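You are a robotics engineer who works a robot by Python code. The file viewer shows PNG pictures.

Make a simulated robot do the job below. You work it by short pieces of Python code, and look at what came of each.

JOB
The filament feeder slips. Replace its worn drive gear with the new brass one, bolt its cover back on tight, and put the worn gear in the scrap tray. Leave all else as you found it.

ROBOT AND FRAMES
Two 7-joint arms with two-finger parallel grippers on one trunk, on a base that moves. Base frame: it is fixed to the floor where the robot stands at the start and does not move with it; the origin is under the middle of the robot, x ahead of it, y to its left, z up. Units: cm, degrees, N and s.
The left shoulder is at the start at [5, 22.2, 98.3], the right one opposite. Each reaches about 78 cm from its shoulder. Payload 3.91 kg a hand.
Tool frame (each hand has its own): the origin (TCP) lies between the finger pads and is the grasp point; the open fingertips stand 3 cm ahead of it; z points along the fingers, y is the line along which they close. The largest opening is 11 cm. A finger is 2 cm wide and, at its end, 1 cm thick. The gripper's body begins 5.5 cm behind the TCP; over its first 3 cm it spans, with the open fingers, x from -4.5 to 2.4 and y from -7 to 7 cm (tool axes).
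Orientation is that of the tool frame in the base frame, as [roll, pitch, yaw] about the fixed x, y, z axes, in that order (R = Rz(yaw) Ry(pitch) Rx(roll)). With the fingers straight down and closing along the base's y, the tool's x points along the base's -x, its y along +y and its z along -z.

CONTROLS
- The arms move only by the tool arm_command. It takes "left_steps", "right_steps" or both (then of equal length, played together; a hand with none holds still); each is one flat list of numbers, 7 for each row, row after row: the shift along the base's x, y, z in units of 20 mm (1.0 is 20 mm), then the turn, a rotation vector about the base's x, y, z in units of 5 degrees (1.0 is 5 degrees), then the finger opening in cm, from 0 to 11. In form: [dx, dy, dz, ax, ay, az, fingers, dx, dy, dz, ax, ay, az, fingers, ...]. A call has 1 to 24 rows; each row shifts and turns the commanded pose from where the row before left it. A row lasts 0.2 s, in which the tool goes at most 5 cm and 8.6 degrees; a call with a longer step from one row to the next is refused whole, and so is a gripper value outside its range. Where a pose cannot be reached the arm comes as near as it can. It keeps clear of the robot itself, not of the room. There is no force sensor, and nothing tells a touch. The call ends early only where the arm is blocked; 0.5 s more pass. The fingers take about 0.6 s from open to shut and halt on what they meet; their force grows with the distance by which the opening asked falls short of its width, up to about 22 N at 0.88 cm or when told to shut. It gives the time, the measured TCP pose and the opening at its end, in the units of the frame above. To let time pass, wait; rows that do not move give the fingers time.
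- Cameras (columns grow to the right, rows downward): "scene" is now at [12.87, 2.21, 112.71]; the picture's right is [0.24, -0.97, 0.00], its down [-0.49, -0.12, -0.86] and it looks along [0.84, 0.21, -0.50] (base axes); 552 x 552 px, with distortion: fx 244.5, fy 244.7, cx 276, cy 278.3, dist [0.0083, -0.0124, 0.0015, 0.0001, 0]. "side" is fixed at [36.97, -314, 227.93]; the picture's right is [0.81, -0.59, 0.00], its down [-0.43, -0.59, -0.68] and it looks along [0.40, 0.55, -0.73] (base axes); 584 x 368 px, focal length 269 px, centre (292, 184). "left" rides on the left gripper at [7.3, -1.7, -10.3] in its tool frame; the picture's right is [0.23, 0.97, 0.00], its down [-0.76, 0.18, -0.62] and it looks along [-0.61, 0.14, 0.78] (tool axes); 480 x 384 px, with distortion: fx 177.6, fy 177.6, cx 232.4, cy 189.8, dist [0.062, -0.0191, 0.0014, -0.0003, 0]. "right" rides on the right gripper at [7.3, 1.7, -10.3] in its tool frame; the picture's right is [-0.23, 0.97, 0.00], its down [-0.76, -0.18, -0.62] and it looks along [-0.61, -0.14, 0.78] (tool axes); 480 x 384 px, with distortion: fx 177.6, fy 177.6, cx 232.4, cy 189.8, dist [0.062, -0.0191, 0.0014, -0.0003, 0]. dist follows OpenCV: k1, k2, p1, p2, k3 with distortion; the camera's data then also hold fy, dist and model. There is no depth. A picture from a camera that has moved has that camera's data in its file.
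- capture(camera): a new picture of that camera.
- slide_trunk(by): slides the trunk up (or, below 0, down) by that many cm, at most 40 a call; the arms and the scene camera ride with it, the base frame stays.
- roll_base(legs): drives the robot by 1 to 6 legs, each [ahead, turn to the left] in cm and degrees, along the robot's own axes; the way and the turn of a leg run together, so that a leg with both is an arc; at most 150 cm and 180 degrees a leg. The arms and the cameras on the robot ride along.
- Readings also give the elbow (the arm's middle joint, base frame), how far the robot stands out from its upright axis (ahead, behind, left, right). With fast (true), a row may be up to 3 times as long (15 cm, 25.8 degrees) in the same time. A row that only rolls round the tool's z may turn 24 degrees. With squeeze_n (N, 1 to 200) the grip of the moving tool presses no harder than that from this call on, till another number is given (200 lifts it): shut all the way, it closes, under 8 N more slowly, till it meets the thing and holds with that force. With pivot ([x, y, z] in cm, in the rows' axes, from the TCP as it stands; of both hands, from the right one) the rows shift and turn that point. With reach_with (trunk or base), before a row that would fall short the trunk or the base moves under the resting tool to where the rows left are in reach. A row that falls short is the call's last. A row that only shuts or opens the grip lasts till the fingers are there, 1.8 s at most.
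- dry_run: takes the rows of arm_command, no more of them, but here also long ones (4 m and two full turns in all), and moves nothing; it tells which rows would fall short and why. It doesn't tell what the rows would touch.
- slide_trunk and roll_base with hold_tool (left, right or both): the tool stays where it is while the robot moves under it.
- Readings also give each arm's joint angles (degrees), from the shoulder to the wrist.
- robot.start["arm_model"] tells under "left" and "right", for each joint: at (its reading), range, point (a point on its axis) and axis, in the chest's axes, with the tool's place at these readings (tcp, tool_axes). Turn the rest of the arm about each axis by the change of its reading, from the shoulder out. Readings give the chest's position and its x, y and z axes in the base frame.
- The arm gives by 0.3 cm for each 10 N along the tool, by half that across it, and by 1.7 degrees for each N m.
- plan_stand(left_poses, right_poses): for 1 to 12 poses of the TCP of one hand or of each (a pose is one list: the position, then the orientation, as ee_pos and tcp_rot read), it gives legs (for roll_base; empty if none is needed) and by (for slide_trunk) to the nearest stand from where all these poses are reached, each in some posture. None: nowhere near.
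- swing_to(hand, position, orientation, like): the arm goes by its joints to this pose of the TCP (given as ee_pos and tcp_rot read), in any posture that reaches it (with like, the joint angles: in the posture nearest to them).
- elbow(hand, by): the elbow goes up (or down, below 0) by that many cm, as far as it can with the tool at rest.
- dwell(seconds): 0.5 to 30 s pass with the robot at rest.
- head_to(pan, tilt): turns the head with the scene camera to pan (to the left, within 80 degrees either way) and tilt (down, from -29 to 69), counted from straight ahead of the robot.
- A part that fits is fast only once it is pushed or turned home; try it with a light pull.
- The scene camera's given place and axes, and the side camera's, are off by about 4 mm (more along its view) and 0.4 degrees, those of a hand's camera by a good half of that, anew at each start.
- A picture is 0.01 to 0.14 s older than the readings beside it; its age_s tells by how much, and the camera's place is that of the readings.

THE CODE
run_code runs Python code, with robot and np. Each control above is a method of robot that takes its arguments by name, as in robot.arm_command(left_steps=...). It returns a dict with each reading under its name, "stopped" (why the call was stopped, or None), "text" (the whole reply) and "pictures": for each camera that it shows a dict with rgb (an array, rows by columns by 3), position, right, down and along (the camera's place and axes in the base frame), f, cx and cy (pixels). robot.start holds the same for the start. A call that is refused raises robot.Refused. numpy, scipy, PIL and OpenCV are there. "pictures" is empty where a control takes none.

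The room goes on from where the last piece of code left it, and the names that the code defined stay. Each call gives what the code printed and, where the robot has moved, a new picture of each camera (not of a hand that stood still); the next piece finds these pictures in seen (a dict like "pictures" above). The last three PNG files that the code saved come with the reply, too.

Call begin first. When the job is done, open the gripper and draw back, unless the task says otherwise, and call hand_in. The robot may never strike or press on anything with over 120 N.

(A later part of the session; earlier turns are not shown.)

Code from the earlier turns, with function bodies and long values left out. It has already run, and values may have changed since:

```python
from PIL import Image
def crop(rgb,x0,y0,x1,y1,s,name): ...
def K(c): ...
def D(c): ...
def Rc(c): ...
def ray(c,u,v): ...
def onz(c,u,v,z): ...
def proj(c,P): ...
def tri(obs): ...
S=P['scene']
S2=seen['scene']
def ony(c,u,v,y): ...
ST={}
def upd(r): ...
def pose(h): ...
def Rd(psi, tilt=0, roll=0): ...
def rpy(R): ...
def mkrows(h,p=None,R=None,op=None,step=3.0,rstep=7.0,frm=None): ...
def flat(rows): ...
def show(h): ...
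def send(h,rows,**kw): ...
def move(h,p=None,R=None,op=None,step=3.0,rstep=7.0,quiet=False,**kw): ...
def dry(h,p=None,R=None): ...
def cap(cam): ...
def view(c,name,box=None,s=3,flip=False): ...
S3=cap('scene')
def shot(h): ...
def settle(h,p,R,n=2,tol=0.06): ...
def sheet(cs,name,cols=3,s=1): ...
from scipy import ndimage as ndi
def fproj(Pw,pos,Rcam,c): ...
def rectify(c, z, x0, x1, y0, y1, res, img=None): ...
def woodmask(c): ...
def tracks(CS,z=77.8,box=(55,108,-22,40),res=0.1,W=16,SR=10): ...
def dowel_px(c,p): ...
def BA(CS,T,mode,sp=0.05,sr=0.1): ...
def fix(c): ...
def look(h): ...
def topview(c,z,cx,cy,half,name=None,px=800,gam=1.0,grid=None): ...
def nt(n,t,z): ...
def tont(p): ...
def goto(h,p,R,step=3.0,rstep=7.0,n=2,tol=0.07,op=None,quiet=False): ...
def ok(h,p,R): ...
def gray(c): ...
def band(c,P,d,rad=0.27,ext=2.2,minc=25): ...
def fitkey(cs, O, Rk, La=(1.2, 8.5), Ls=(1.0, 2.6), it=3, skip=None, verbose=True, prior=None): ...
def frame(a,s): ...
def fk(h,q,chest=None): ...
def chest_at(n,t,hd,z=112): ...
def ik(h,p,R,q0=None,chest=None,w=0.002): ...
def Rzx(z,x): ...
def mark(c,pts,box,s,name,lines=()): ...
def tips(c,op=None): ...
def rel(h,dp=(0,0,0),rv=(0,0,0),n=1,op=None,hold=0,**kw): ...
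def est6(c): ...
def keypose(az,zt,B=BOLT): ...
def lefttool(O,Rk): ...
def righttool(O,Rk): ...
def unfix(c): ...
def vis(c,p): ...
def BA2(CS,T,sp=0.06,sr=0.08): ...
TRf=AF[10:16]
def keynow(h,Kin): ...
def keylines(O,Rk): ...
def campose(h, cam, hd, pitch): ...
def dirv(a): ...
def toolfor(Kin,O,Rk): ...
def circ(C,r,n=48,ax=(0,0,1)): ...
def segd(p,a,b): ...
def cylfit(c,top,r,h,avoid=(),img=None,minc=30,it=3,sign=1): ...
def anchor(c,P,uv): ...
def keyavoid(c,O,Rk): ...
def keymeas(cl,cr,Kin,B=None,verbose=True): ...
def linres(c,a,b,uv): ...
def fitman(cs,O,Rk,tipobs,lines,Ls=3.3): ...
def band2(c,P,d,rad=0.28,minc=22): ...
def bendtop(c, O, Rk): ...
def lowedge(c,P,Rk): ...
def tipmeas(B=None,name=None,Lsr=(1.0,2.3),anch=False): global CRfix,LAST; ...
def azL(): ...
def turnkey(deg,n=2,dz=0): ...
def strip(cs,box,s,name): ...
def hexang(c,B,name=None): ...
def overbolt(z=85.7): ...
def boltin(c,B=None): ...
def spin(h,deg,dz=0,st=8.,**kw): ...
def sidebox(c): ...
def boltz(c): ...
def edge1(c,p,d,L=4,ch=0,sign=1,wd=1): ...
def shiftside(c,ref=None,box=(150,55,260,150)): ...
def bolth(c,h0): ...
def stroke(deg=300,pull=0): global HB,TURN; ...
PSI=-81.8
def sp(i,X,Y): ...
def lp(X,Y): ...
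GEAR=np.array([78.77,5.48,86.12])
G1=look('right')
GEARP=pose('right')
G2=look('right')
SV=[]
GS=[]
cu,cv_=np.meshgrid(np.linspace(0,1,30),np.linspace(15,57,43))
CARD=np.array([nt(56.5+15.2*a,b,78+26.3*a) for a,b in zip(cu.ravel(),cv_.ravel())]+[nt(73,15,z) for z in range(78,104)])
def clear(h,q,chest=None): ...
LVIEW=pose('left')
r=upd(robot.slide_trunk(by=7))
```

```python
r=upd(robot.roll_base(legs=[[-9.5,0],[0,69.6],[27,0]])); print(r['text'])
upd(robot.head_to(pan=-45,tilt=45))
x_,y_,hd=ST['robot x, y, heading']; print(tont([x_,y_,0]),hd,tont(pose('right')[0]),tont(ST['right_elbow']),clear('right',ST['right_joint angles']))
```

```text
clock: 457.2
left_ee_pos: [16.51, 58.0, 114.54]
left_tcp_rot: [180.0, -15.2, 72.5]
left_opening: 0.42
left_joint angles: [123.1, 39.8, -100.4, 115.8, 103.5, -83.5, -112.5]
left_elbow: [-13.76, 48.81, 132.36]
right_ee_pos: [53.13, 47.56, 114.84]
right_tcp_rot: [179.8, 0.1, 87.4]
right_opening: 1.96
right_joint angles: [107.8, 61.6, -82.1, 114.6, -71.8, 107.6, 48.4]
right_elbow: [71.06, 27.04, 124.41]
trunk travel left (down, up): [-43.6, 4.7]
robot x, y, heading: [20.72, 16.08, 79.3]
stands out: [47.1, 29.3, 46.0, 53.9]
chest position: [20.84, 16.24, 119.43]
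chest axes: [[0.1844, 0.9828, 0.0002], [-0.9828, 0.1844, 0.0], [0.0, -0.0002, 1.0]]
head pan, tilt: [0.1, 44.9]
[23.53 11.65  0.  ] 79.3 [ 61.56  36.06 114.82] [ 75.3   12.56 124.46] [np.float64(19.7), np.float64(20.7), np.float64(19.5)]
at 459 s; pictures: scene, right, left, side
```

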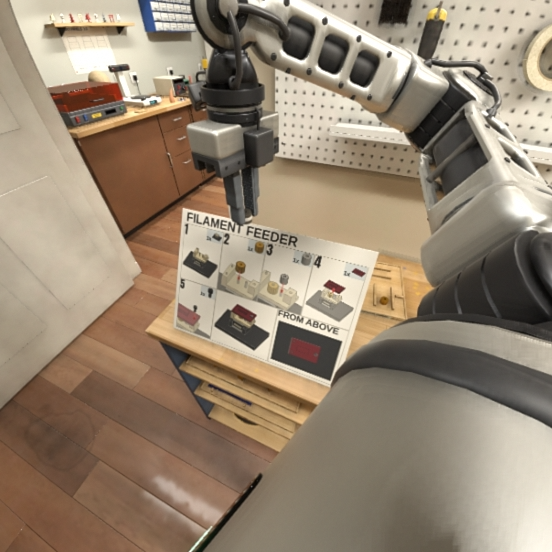

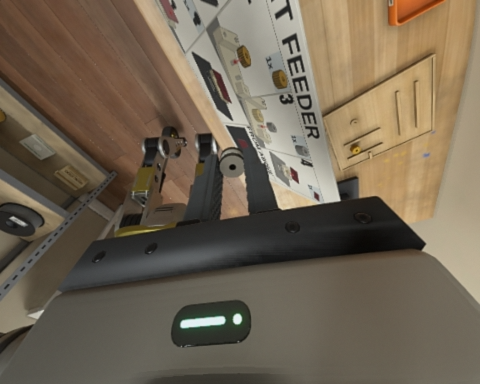

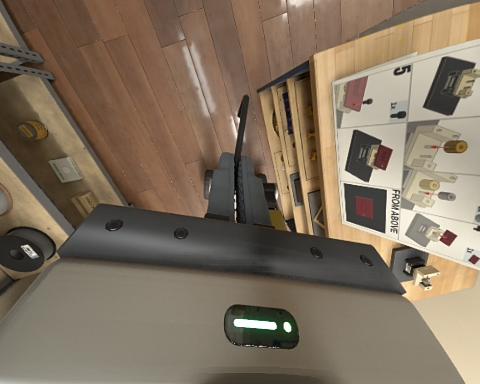

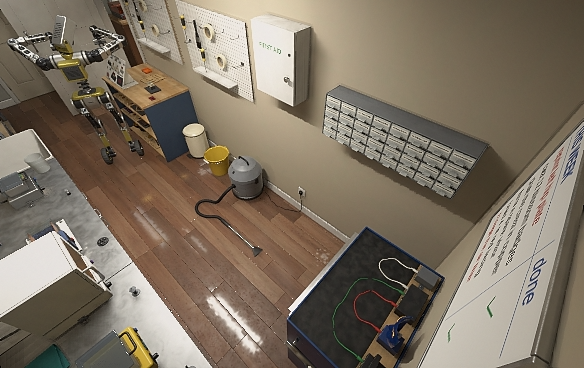

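```python
p,e=tri([(S,360,123),(S2,349,199),(S3,371,92)]); print('shelf',tont(p),e)
p,e=tri([(S,360,129),(S2,349,204),(S3,371,102)]); print('shelf',tont(p),e)
RS=Rd(11.5+38+180,-18)
for p,R in((nt(82,33,114),Rd(240,0)),(nt(86,33,102),Rd(235,-10)),(nt(91.5,34,91),RS)):
    if not ok('right',p,R): break
    goto('right',p,R,n=0,step=2); cl_=clear('right',ST['right_joint angles']); print(cl_)
    if min(cl_)<9: break
SC=look('right'); topview(SC,80.6,*nt(96,36,0)[:2],9,'a.png')
```

```text
shelf [ 98.75 -21.43 115.93] [[0.4, -0.1], [0.2, 0.2], [-1.0, -0.3]]
shelf [ 97.85 -21.51 114.41] [[0.6, -0.2], [0.4, 0.4], [-1.4, -0.6]]
right t 461.4 pos [ 73.59  48.69 113.97] rpy [-180.0, -0.1, 60.1] open 1.96 J [104.3, 73.2, -82.1, 86.0, -87.3, 111.8, 33.0] elb [73.07, 21.86, 122.14] stopped None
   nt [ 81.82  33.04 113.97] elbow nt [ 75.96   6.85 122.14] err [-0.18  0.   -0.03]
[np.float64(19.2), np.float64(20.1), np.float64(18.7)]
right t 463.3 pos [ 77.68  49.47 101.96] rpy [180.0, -9.9, 55.3] open 1.96 J [89.5, 81.5, -86.9, 91.4, -95.6, 84.3, 34.3] elb [73.69, 18.05, 119.26] stopped None
   nt [ 85.98  32.99 101.96] elbow nt [ 75.81   3.   119.26] err [-0.01 -0.01 -0.04]
[np.float64(18.8), np.float64(17.1), np.float64(14.0)]
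right t 465.0 pos [83.   51.64 90.9 ] rpy [-179.9, -18.0, 49.3] open 1.96 J [76.3, 76.9, -93.5, 79.0, -100.9, 58.0, 36.9] elb [73.04, 20.18, 117.49] stopped None
   nt [91.63 34.06 90.9 ] elbow nt [ 75.6    5.21 117.49] err [ 0.12  0.08 -0.1 ]
[np.float64(16.7), np.float64(13.2), np.float64(16.1)]
at 465 s; pictures: scene, right, side, a.png
```

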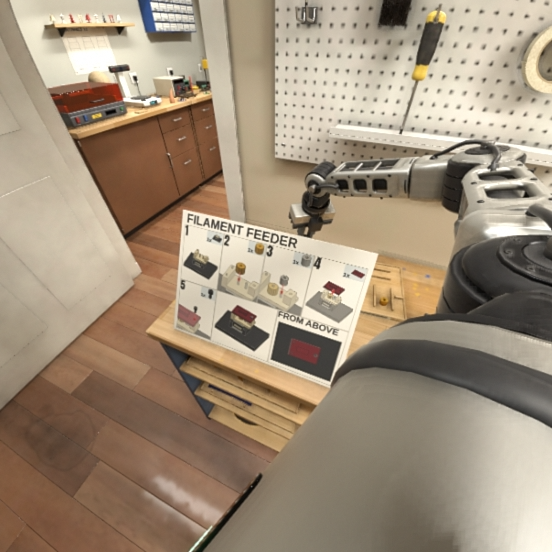

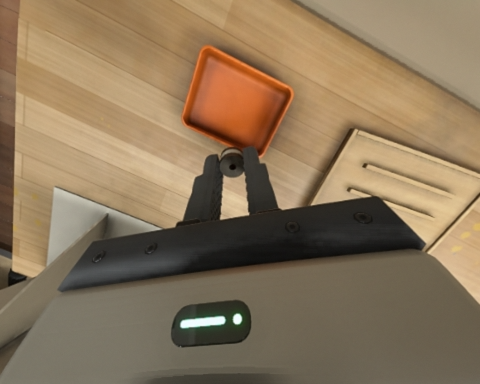

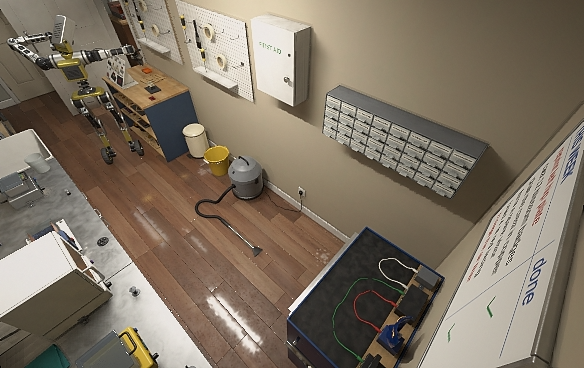

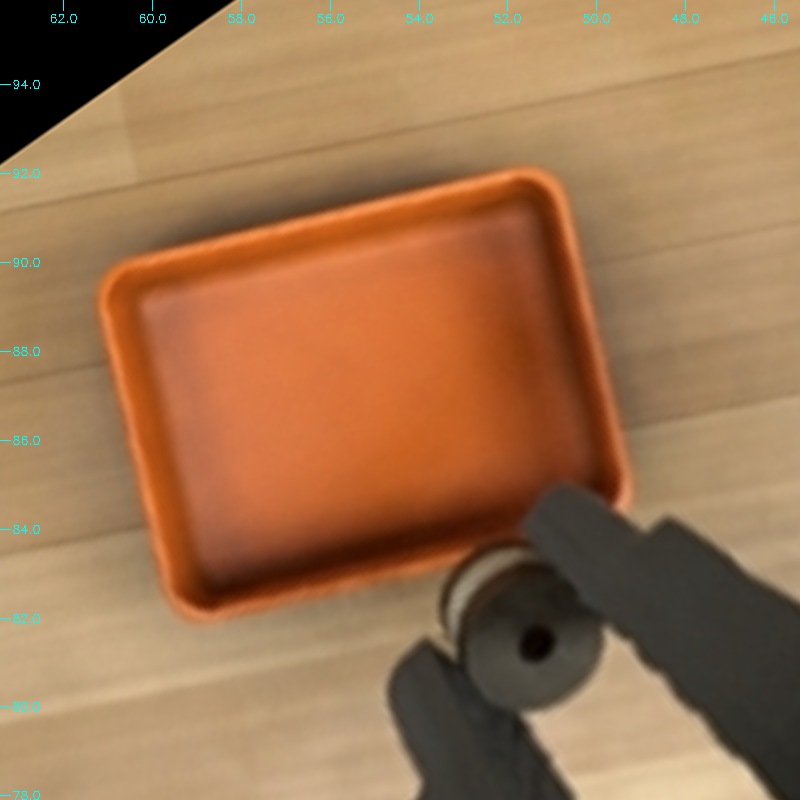

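```python
RS=Rd(229.5,-14); tg=np.array([86.8,55.0,78.65]); ps=tg-RS[:,2]*3.67
q,e=ik('right',ps,RS); print(q,e,clear('right',q))
if ok('right',ps,RS):
    goto('right',ps+[0,0,3.5],RS,n=0,step=1.5); print(clear('right',ST['right_joint angles']))
    goto('right',ps,RS,n=1,step=0.6,tol=.15); print(clear('right',ST['right_joint angles'])); rel('right',hold=2); a=look('right')
    rel('right',op=2.8,hold=3); b=look('right')
    rel('right',(0,0,5),n=5); c=look('right')
    strip([a,b,c],(160,80,310,220),3,'a.png')
```

```text
[ 64.81  58.9  -90.28  46.47 -88.94  51.86  18.74] 0.001978856735751105 [np.float64(8.9), np.float64(8.5), np.float64(20.3)]
right t 466.5 pos [86.19 54.35 85.93] rpy [-179.8, -14.0, 49.3] open 1.96 J [73.8, 63.3, -97.8, 53.4, -87.7, 54.6, 21.8] elb [71.57, 26.62, 114.74] stopped None
   nt [95.3  36.08 85.93] elbow nt [ 75.44  11.82 114.74] err [-0.03  0.03  0.22]
[np.float64(11.9), np.float64(11.2), np.float64(20.1)]
right t 468.2 pos [86.15 54.29 82.11] rpy [-179.8, -14.1, 49.3] open 1.96 J [68.4, 59.1, -97.1, 46.9, -85.0, 50.3, 18.9] elb [70.54, 28.0, 113.2] stopped None
   nt [95.24 36.02 82.11] elbow nt [ 74.71  13.37 113.2 ] err [-0.07 -0.03 -0.1 ]
[np.float64(9.5), np.float64(9.0), np.float64(20.4)]
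at 472 s; pictures: scene, right, side, a.png
```

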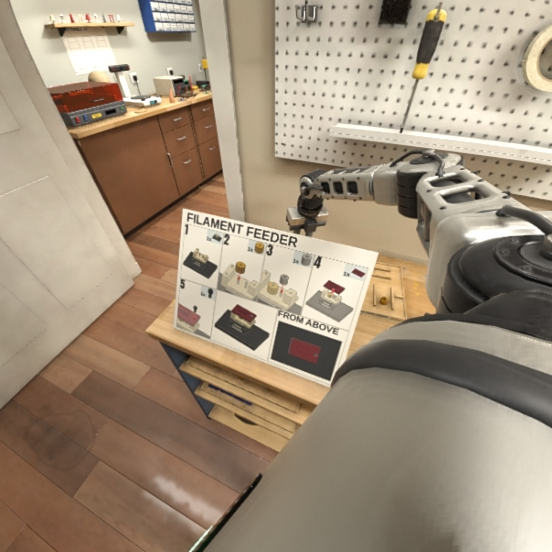

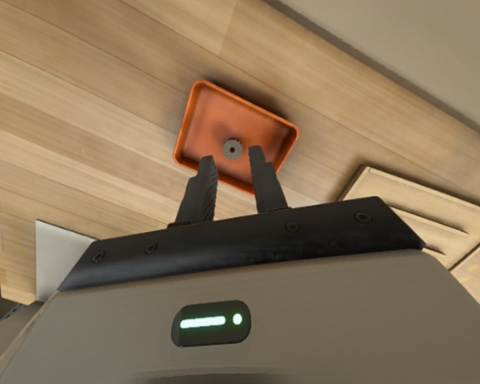

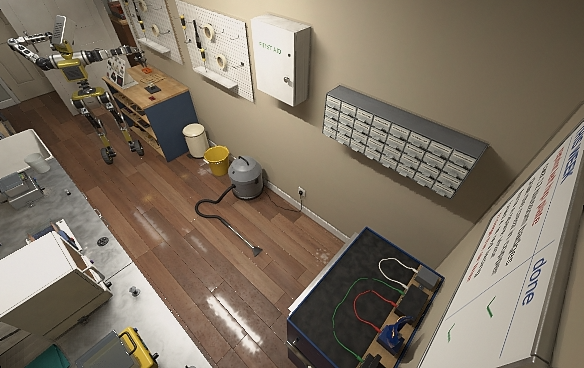

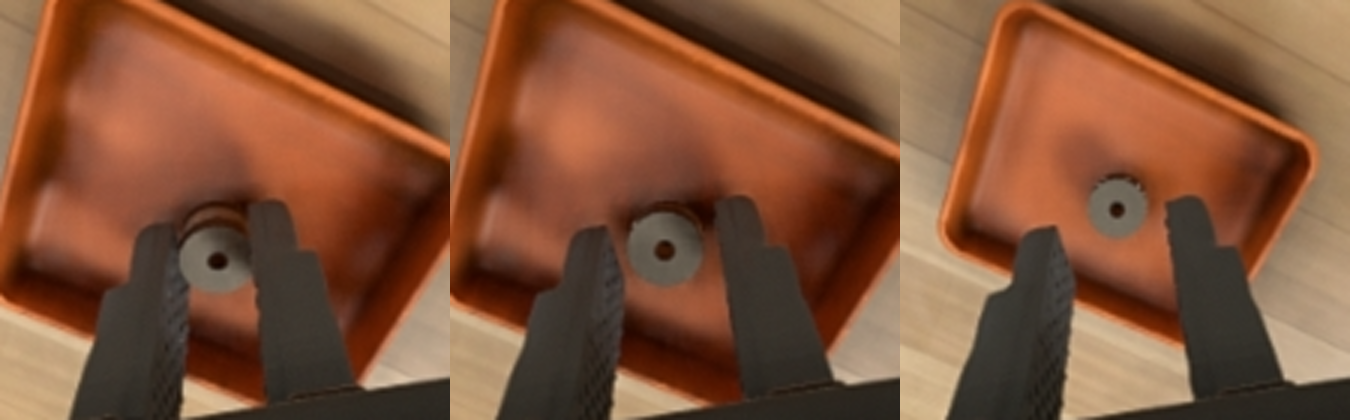

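```python
goto('right',nt(90,28,92),Rd(229.5,-10),n=0,step=2); print(clear('right',ST['right_joint angles']))
NG=np.array([81.3,24.5,80.55]); NV=[]
for p,R in((NG+[0,0,7],Rd(196)),(NG+[0,0,5],Rd(-74))):
    if not ok('right',p,R): break
    goto('right',p,R,n=0,op=3.2,step=2); rel('right',hold=2); NV.append(look('right')); print(clear('right',ST['right_joint angles']))
Image.fromarray(np.hstack([topview(k,NG[2],NG[0],NG[1],2.0,px=600) for k in NV])).save('a.png')
```

```text
right t 473.3 pos [82.41 45.39 91.98] rpy [179.6, -10.0, 49.6] open 2.86 J [79.6, 85.0, -95.3, 86.0, -95.8, 65.9, 32.9] elb [73.6, 15.8, 118.42] stopped None
   nt [89.8  28.05 91.98] elbow nt [ 75.27   0.81 118.42] err [-0.2   0.01 -0.02]
[np.float64(19.3), np.float64(14.2), np.float64(16.2)]
right t 475.8 pos [81.12 24.5  87.65] rpy [180.0, 0.0, 15.8] open 3.24 J [75.1, 113.2, -105.7, 101.3, -89.8, 60.0, 50.8] elb [69.45, 2.27, 121.07] stopped None
   nt [84.38  7.84 87.65] elbow nt [ 68.51 -11.62 121.07] err [-0.18  0.    0.1 ]
[np.float64(27.1), np.float64(14.1), np.float64(13.6)]
right t 479.5 pos [81.34 24.68 85.47] rpy [-180.0, 0.1, 106.5] open 3.24 J [72.7, 110.5, -107.9, 99.1, -89.0, 55.5, -39.7] elb [69.82, 3.6, 121.13] stopped None
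   nt [84.63  7.97 85.47] elbow nt [ 69.14 -10.39 121.13] err [ 0.04  0.18 -0.08]
[np.float64(26.5), np.float64(13.9), np.float64(13.8)]
at 480 s; pictures: scene, right, side, a.png
```

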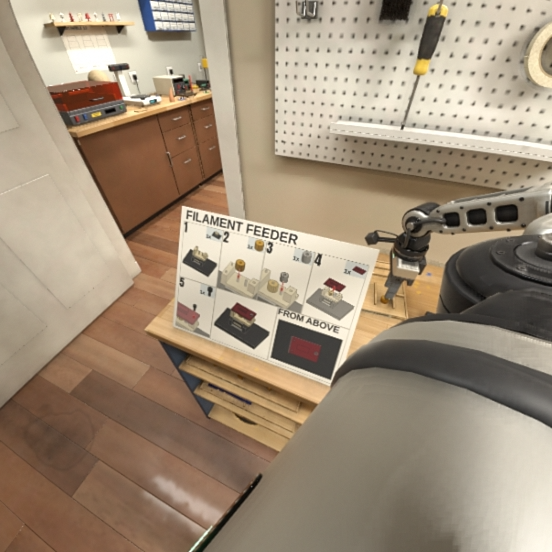

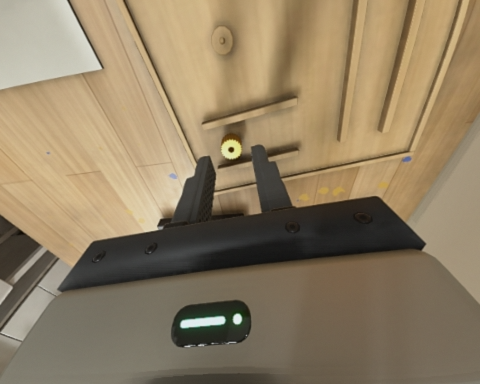

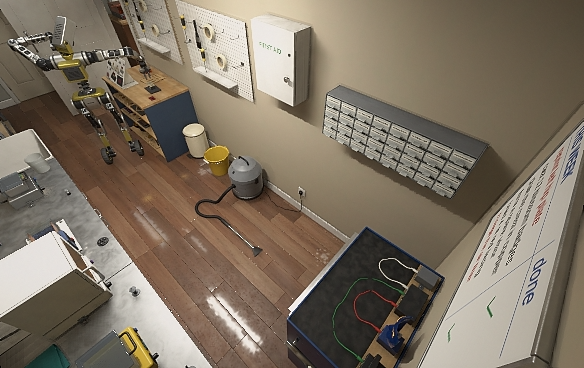

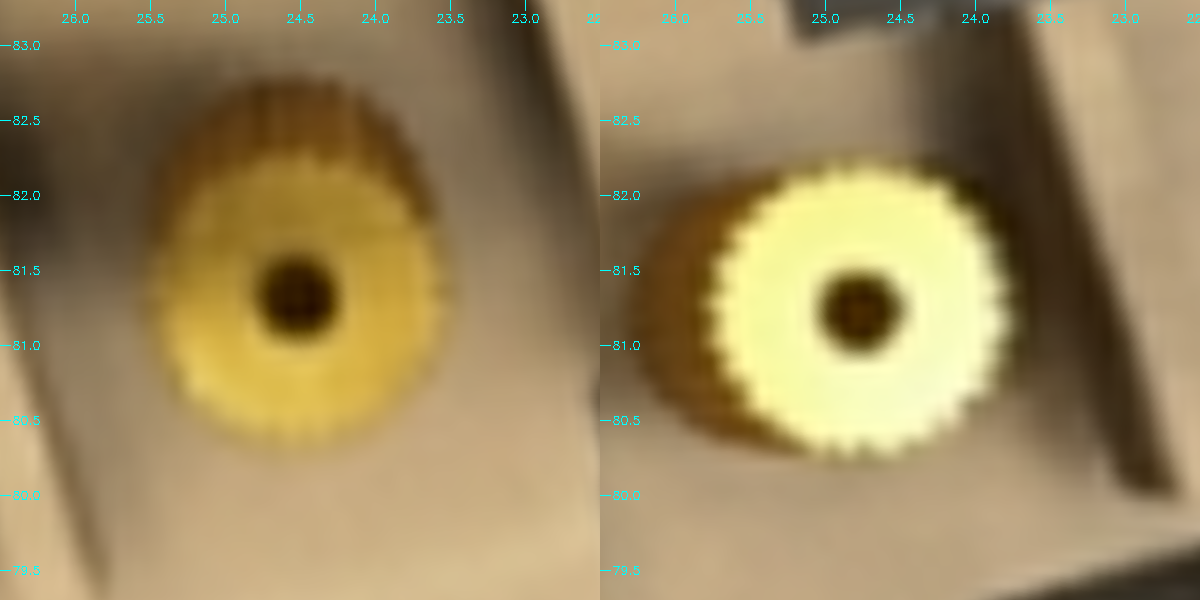

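```python
def borepx(c,P,r=0.45):
    im,uv=rectify(c,P[2],P[0]-.7,P[0]+.7,P[1]-.7,P[1]+.7,0.02); g=im[...,:2].astype(float).mean(2)
    yy,xx=np.mgrid[:g.shape[0],:g.shape[1]]; a,b=35,35
    for _ in range(4):
        d=np.hypot(yy-a,xx-b); ring=np.percentile(g[(d>r/.02)&(d<r/.02+6)],15); lo=g[d<r/.02].min()
        w=np.clip((ring*.75+lo*.25-g)/(ring-lo)*2,0,1)*(d<r/.02+3); a,b=ndi.center_of_mass(w)
    return [ndi.map_coordinates(uv[...,k],[[a],[b]],order=1)[0] for k in (0,1)]
ob=[(c,*borepx(c,NG)) for c in NV+[TRf[0],TRf[1],TRf[3],TRf[4]]]
print(tri(ob[:2])); print(tri(ob)); print(tri(ob[2:]+[(TRf[5],211.5,205.5)]))
print('old gear in tool', G2['tR'].T@(onz(G1,*borepx(GS[-1],GS[-1]['tp']+GS[-1]['tR']@[-.1,0,2.07]),86.12)-G1['tp']), borepx(GS[-1],GS[-1]['tp']+GS[-1]['tR']@[-.1,0,2.07]))
```

```text
(array([81.2 , 24.54, 80.15]), [[-0.3, -0.4], [-0.3, 0.3]])
(array([81.23, 24.53, 80.21]), [[-0.2, -0.4], [0.0, 0.7], [0.4, -0.0], [-0.1, -0.2], [-0.9, 0.5], [-0.2, 0.3]])
(array([81.32, 24.56, 80.52]), [[0.2, -0.3], [0.5, -0.1], [-0.1, 0.8], [-0.6, -0.1], [-0.3, -0.2]])
old gear in tool [-0.03 -0.    2.07] [np.float32(232.00523), np.float32(166.76056)]
at 480 s; pictures: none, as the robot has not moved
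```

```python
NG=np.array([81.2,24.55,80.18])
goto('right',NG+[0,0,3.6],Rd(-74),n=0,step=0.8); rel('right',hold=2); c=look('right'); p=onz(c,*borepx(c,NG),NG[2]); print(p,p-c['tp'])
rel('right',p+[0,0,2.07]-c['tp'],n=3,hold=3); show('right'); a=look('right'); print(borepx(a,NG))
rel('right',op=0,hold=3); show('right'); b=look('right')
rel('right',(0,0,3),n=5,hold=1); c=look('right'); NGH=c
print(borepx(c,c['tp']+c['tR']@[0,0,2.07]))
strip([a,b,c,GS[-1]],(195,125,275,200),4,'a.png')
```

```text
right t 481.0 pos [81.15 24.51 83.85] rpy [-180.0, 0.1, 105.8] open 3.24 J [71.8, 108.5, -110.6, 98.1, -89.1, 51.8, -38.3] elb [70.63, 4.58, 120.67] stopped None
   nt [84.41  7.84 83.85] elbow nt [ 70.13  -9.59 120.67] err [-0.05 -0.04  0.07]
[81.35 24.4  80.18] [ 0.2  -0.11 -3.72]
right t 483.0 pos [81.35 24.3  82.23] rpy [-180.0, 0.1, 105.8] open 3.24 J [71.2, 107.0, -112.6, 96.3, -88.3, 49.1, -38.9] elb [70.81, 5.19, 120.16] stopped None
[np.float32(232.28418), np.float32(165.35573)]
right t 484.2 pos [81.35 24.3  82.21] rpy [-180.0, 0.1, 105.8] open 1.94 J [71.2, 107.0, -112.7, 96.3, -88.3, 49.1, -38.9] elb [70.81, 5.19, 120.16] stopped None
[np.float32(231.16655), np.float32(165.68654)]
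at 486 s; pictures: scene, right, side, a.png
```

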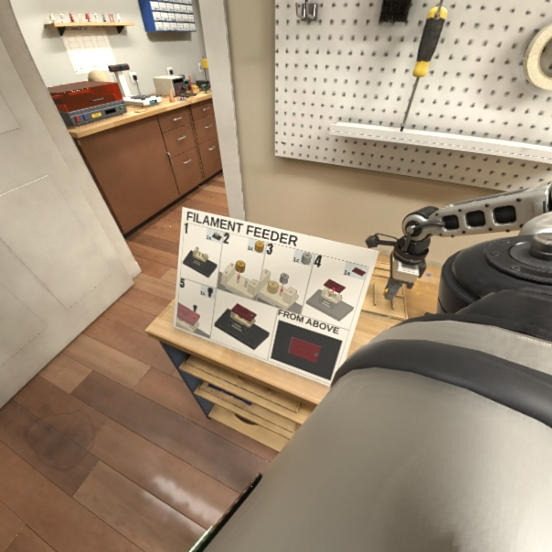

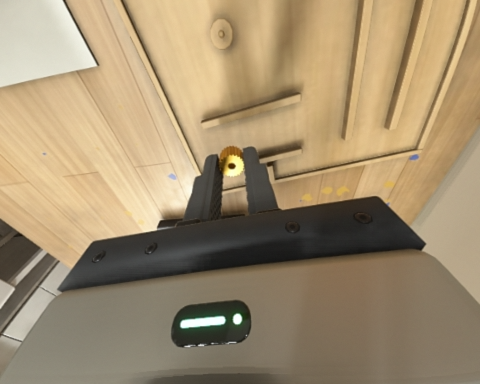

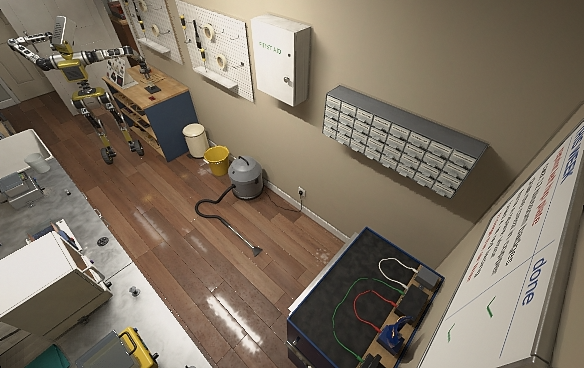

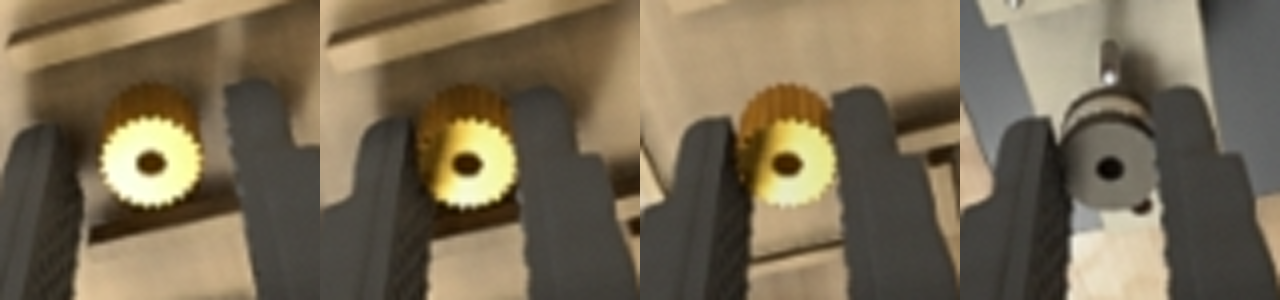

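```python
goto('right',nt(84,8,100),Rd(-80),n=0)
goto('right',nt(81,12,114),Rd(-60),n=0)
if ok('right',nt(66,32,115),Rd(-20)): goto('right',nt(66,32,115),Rd(-20),n=0)
r=upd(robot.roll_base(legs=[[-26,0],[0,-67.8],[10.5,0]])); print(r['text'])
upd(robot.head_to(pan=0,tilt=45))
x_,y_,hd=ST['robot x, y, heading']; print(tont([x_,y_,0]),hd,tont(pose('right')[0]),tont(pose('left')[0]))
```

```text
right t 487.0 pos [ 80.86  24.39 100.  ] rpy [-179.7, -0.1, 100.3] open 1.94 J [73.3, 121.2, -82.8, 107.4, -83.7, 80.6, -34.7] elb [67.39, -0.59, 123.56] stopped None
   nt [ 84.1    7.78 100.  ] elbow nt [ 65.92 -14.01 123.56] err [ 0.14 -0.2   0.  ]
right t 488.5 pos [ 76.89  27.99 114.11] rpy [179.7, -0.1, 119.9] open 1.94 J [65.7, 117.9, -49.4, 108.3, -73.2, 103.6, -44.2] elb [68.41, 1.32, 125.81] stopped None
   nt [ 80.93  12.1  114.11] elbow nt [ 67.3  -12.35 125.81] err [-0.09  0.08  0.11]
right t 491.0 pos [ 58.08  44.66 114.85] rpy [-179.9, 0.0, 160.0] open 1.94 J [-11.0, 124.4, 23.4, 116.1, -55.5, 83.5, -45.9] elb [68.27, 17.74, 135.69] stopped None
   nt [ 65.82  32.18 114.85] elbow nt [ 70.44   3.77 135.69] err [-0.22  0.14 -0.15]
clock: 500.0
left_ee_pos: [61.49, 13.95, 114.66]
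left_tcp_rot: [179.9, -15.2, 6.1]
left_opening: 0.42
left_joint angles: [123.4, 39.7, -100.3, 115.5, 103.8, -83.6, -112.7]
left_elbow: [40.74, 37.67, 131.83]
right_ee_pos: [65.94, -29.56, 114.89]
right_tcp_rot: [180.0, 0.2, 93.6]
right_opening: 1.94
right_joint angles: [-10.8, 124.4, 23.2, 116.2, -55.6, 83.6, -45.9]
right_elbow: [45.39, -49.78, 135.89]
trunk travel left (down, up): [-43.3, 4.9]
robot x, y, heading: [25.15, -6.94, 13.0]
stands out: [47.1, 29.3, 46.0, 53.8]
chest position: [25.03, -6.83, 119.05]
chest axes: [[0.974, 0.2266, 0.0], [-0.2266, 0.974, 0.0], [0.0, 0.0, 1.0]]
head pan, tilt: [-45.0, 45.0]
stopped in leg 3: the robot was blocked (the scanner: something stands in the base's way); the commanded pose is now the measured one
[ 23.26 -11.82   0.  ] 13.0 [ 58.72 -42.11 114.89] [ 63.04   1.41 114.66]
at 502 s; pictures: scene, right, left, side
```

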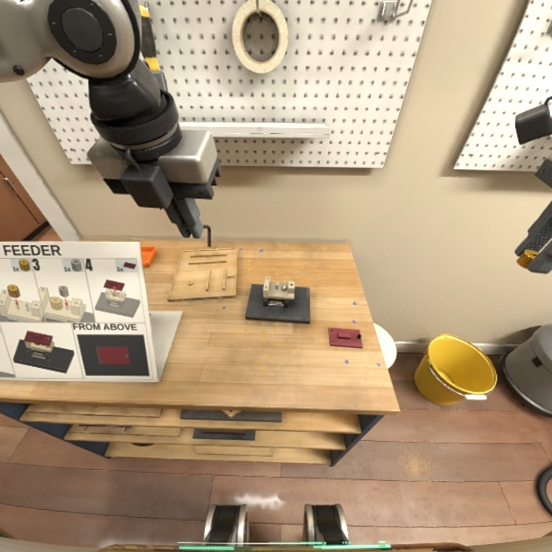

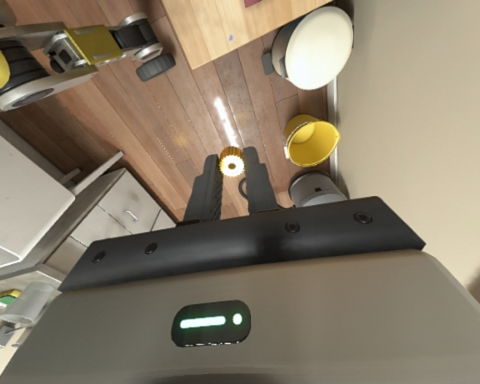

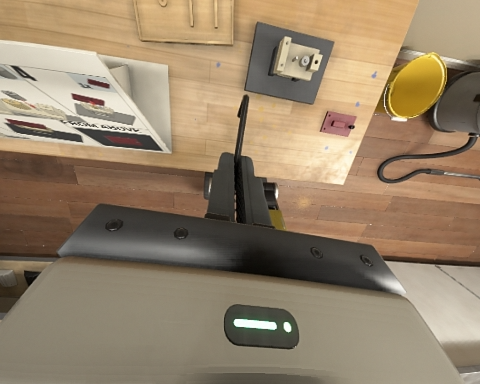

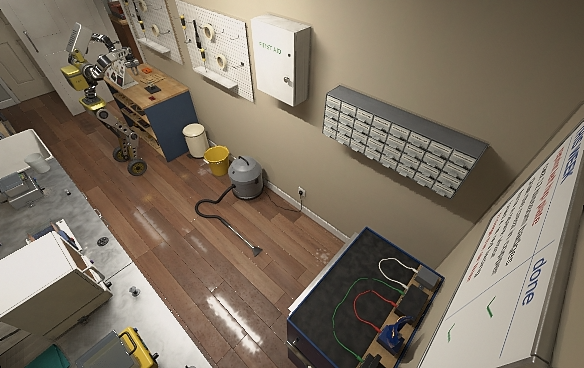

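```python
p=nt(62,-36,115); R=Rd(-82)
q,e=ik('right',p,R,[107.8,61.6,-82.2,114.6,-71.9,107.5,-30]); print(q,e)
r=upd(robot.swing_to(hand='right',position=list(map(float,p)),orientation=list(map(float,rpy(R))),like=list(map(float,q)))); show('right')
c=look('right'); print(borepx(c,c['tp']+c['tR']@[0,0,2.07]))
r=upd(robot.slide_trunk(by=-7)); show('right'); show('left')
```

```text
[108.1   59.01 -82.41 110.96 -72.34 107.84 -29.53] 7.392408114568526e-05
Traceback (most recent call last):
  File "code84", line 4, in <module>
    r=upd(robot.swing_to(hand='right',position=list(map(float,p)),orientation=list(map(float,rpy(R))),like=list(map(float,q)))); show('right')
          ~~~~~~~~~~~~~~^^^^^^^^^^^^^^^^^^^^^^^^^^^^^^^^^^^^^^^^^^^^^^^^^^^^^^^^^^^^^^^^^^^^^^^^^^^^^^^^^^^^^^^^^^^^^^^^^^^^^^
Refused: it found no way there; nothing moved
at 502 s; pictures: scene, side
```

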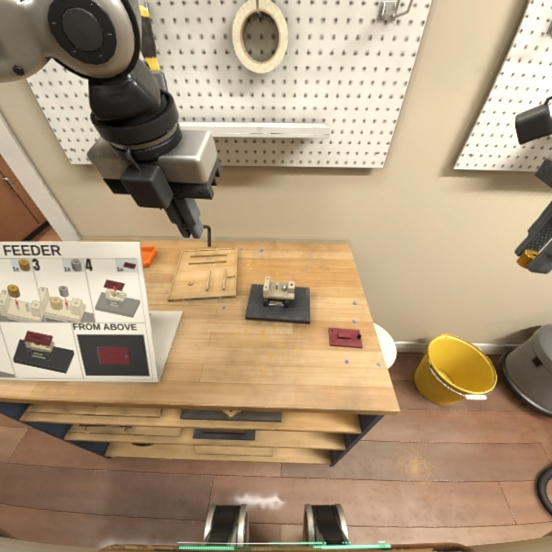

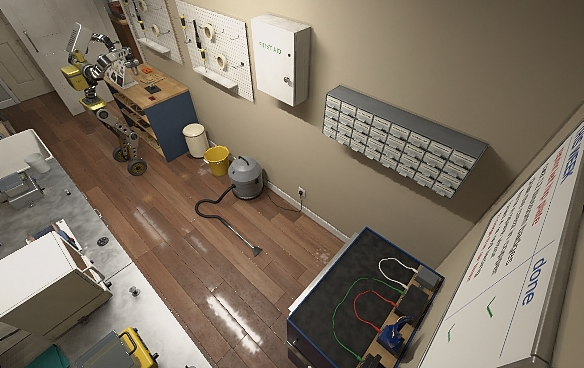

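```python
def loc(x,y,z):
    X,Y,H=ST['robot x, y, heading']; return np.array([X,Y,0])+dirv(H)*x+dirv(H+90)*y+[0,0,z]
H=ST['robot x, y, heading'][2]
for p,R in((loc(22,-53,114),Rd(H-135)),(loc(19,-57,104),Rd(H-135))):
    if not ok('right',p,R): break
    goto('right',p,R,n=0)
```

```text
right t 503.8 pos [ 58.57 -53.77 114.11] rpy [179.7, -0.2, 57.9] open 1.94 J [48.8, 126.0, -44.7, 107.4, -65.4, 91.8, -53.4] elb [29.6, -54.21, 131.2] stopped None
   nt [ 46.67 -64.37 114.11] elbow nt [ 18.2  -59.02 131.2 ] err [ 0.06 -0.13  0.11]
right t 505.0 pos [ 56.17 -58.05 103.79] rpy [-179.8, 0.2, 57.9] open 1.94 J [52.5, 126.5, -68.0, 108.2, -72.1, 75.1, -61.2] elb [28.36, -54.26, 129.65] stopped None
   nt [ 43.47 -68.08 103.79] elbow nt [ 16.97 -58.82 129.65] err [-0.32  0.17 -0.21]
at 505 s; pictures: scene, right, side
```

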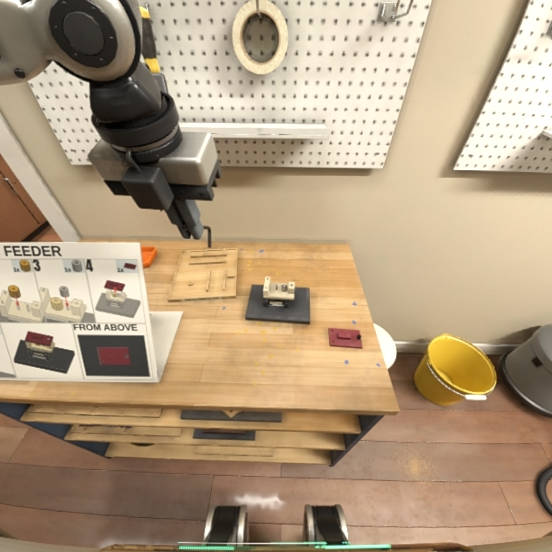

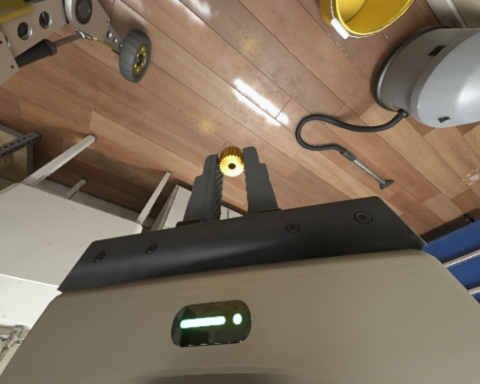

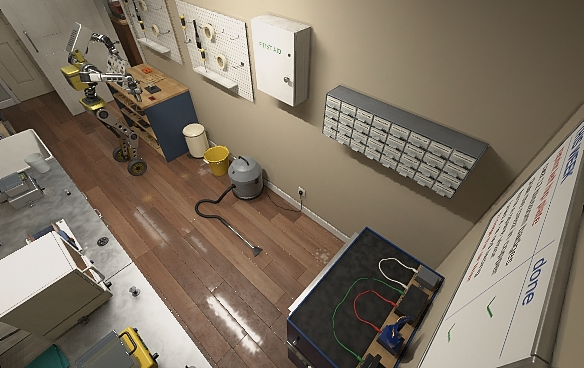

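```python
upd(robot.elbow(hand='right',by=-10)); show('right')
p=nt(62,-36,110); R=Rd(-82)
q,e=ik('right',p,R,[100,61.6,-85,114.6,-80,100,-30]); print(q,e)
try:
    r=upd(robot.swing_to(hand='right',position=list(map(float,p)),orientation=list(map(float,rpy(R))),like=list(map(float,q)))); show('right')
except robot.Refused as ex: print(ex)
c=look('right'); print(borepx(c,c['tp']+c['tR']@[0,0,2.07]))
```

```text
right t 506.4 pos [ 56.16 -58.05 103.79] rpy [-179.8, 0.1, 57.9] open 1.94 J [87.7, 121.1, -81.8, 108.2, -86.9, 95.8, -57.4] elb [27.35, -56.37, 119.9] stopped None
[101.59  61.58 -84.06 115.56 -77.85 102.04 -29.35] 4.1014454395286627e-05
right t 508.9 pos [ 67.87 -22.88 110.01] rpy [179.9, 0.1, 97.9] open 1.94 J [97.8, 61.3, -79.9, 115.6, -79.2, 103.6, -29.0] elb [55.95, -48.15, 121.59] stopped None
[np.float32(231.15381), np.float32(165.83183)]
at 509 s; pictures: scene, right, side
```

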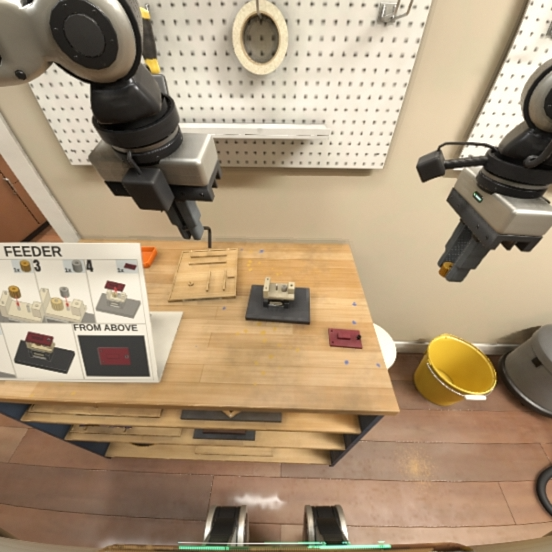

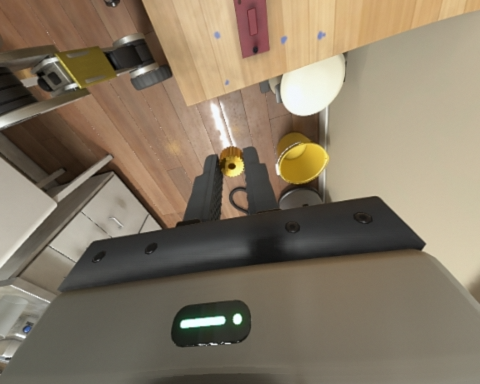

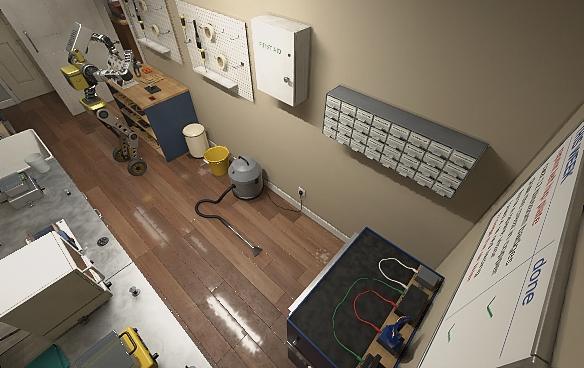

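```python
r=upd(robot.slide_trunk(by=-7))
for p,R in((nt(64,-6,93),Rd(168,-55)),LVIEW):
    if not ok('left',p,R): break
    goto('left',p,R,n=0,step=2.5)
goto('right',[GEARP[0][0],GEARP[0][1],96],Rd(PSI),n=0)
goto('right',[GEARP[0][0],GEARP[0][1]-0.1,90.8],Rd(PSI),n=1,step=1.5); rel('right',hold=2)
c=look('right'); a=look('left'); view(a,'a.png',(155,0,255,100),9); strip([GS[1],c],(190,100,280,200),7,'b.png')
```

```text
left t 512.2 pos [63.66  6.62 92.86] rpy [179.9, -55.1, -11.8] open 0.42 J [96.4, 34.1, -117.5, 135.6, 16.9, -68.9, -79.3] elb [46.08, 36.79, 114.25] stopped None
   nt [63.7  -6.2  92.86] elbow nt [ 52.49  26.86 114.25] err [-0.25 -0.26 -0.14]
left t 513.4 pos [63.54  4.26 84.8 ] rpy [179.9, -69.9, -15.2] open 0.42 J [76.9, 29.0, -126.1, 124.9, -22.3, -72.9, -68.5] elb [47.17, 34.53, 104.85] stopped None
   nt [63.11 -8.49 84.8 ] elbow nt [ 53.11  24.43 104.85] err [ 0.14  0.03 -0.1 ]
right t 516.1 pos [78.68  5.48 96.08] rpy [-179.8, -0.3, 98.6] open 1.94 J [91.7, 1.0, -87.4, 50.2, -90.0, 93.0, -36.1] elb [63.62, -19.29, 113.27] stopped None
   nt [ 78.19 -10.32  96.08] elbow nt [ 58.5  -31.59 113.27] err [-0.11 -0.13  0.08]
right t 517.9 pos [78.8   5.25 90.9 ] rpy [-179.6, -0.3, 98.1] open 1.94 J [86.7, 1.2, -89.7, 50.0, -92.3, 88.0, -36.1] elb [63.61, -19.33, 111.03] stopped None
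   nt [ 78.26 -10.57  90.9 ] elbow nt [ 58.48 -31.62 111.03] err [ 0.01 -0.26  0.1 ]
at 519 s; pictures: scene, right, left, side, a.png, b.png
```

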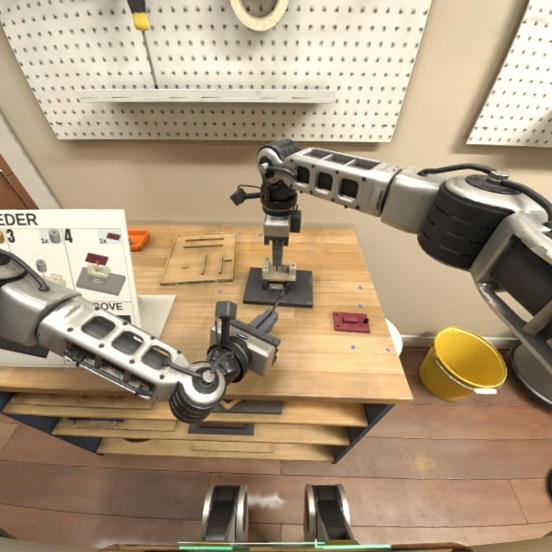

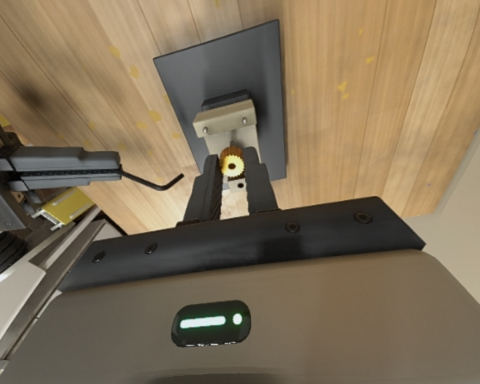

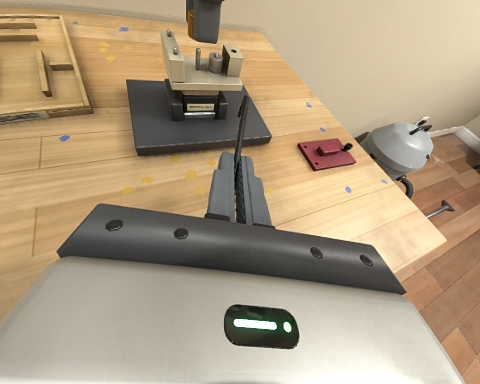

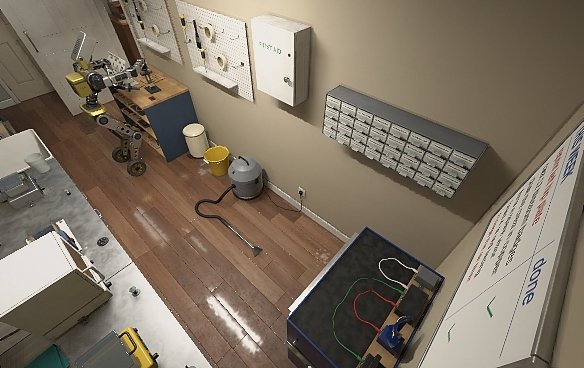

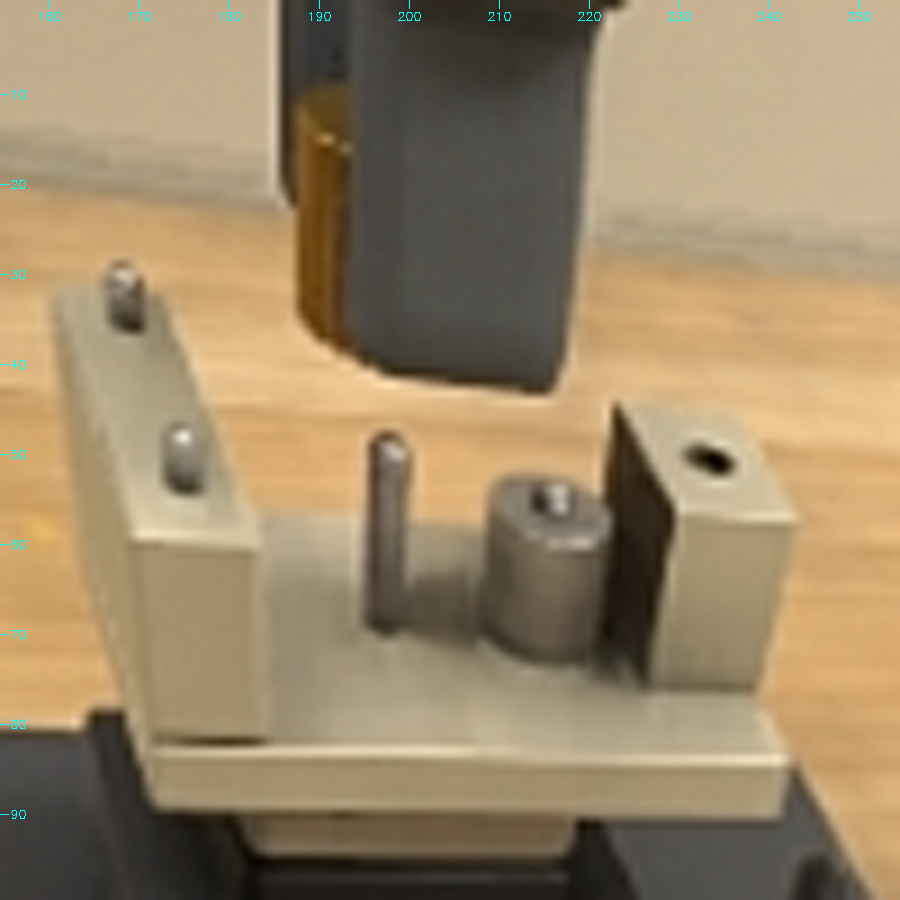

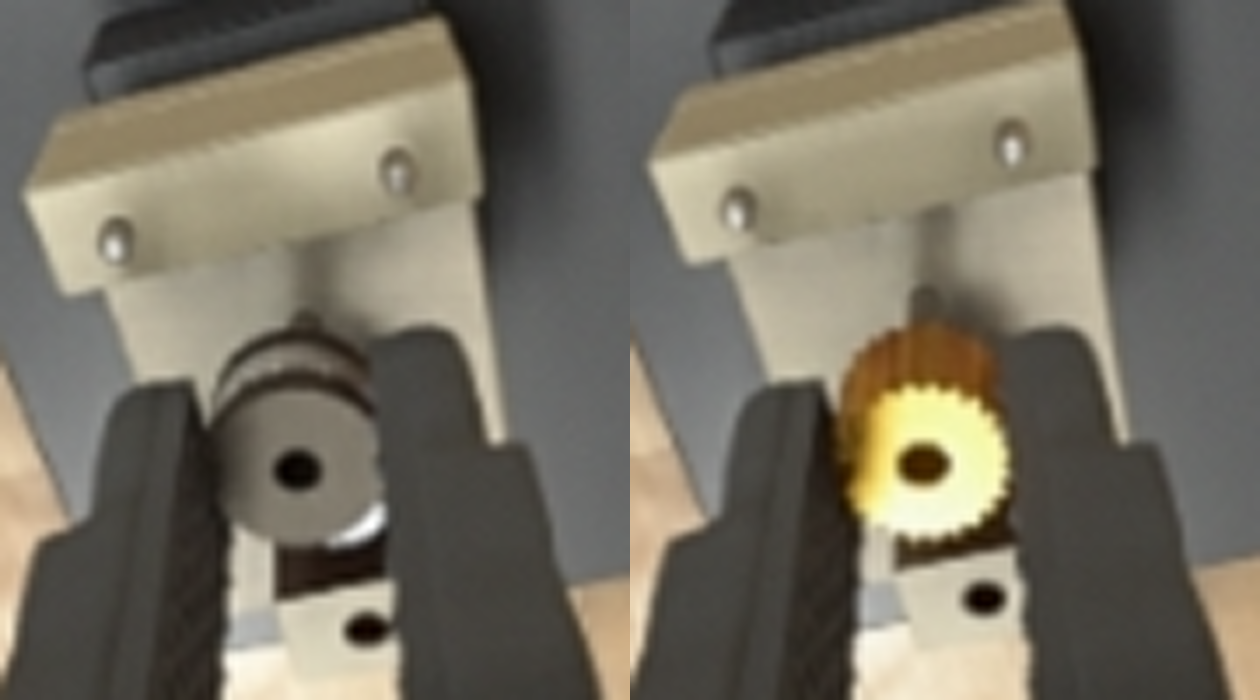

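```python
GREF=c; GSIDE=a
view(c,'a.png',(212,130,256,182),20)
def azoff(c,uv,P):
    # signed horizontal distance of P to the left of the vertical plane through the pixel's ray, and that plane's normal
    o,d=ray(c,*uv); h=d[:2]/np.linalg.norm(d[:2]); n_=np.array([-h[1],h[0]]); return (np.array(P)[:2]-o[:2])@n_,n_
def shaftside(a):
    sh=shiftside(a,GSIDE,(160,60,190,100)) ; out=[]
    for v in(51,53):
        u=197.8+sh[0]; l=edge1(a,(u-2.2,v+sh[1]),(1,0),1.8,0,-1,0); r=edge1(a,(u+2.2,v+sh[1]),(1,0),1.8,0,1,0); out.append((u+(l+r)/2,v+sh[1]))
    return np.mean(out,0),sh
print(shaftside(a)); print([187.6+edge1(a,(187.6,v),(1,0),2.5,1,-1,1) for v in(24,27,30,33)])
print(proj(a,GEAR),proj(c,[GEAR[0],GEAR[1],84.55]))
```

```text
(array([197.9,  52. ]), array([ 0., -0.], dtype=float32))
[np.float64(187.45), np.float64(187.5), np.float64(187.45), np.float64(187.5)]
[197.6   51.89] [231.75 142.8 ]
at 519 s; pictures: a.png
```

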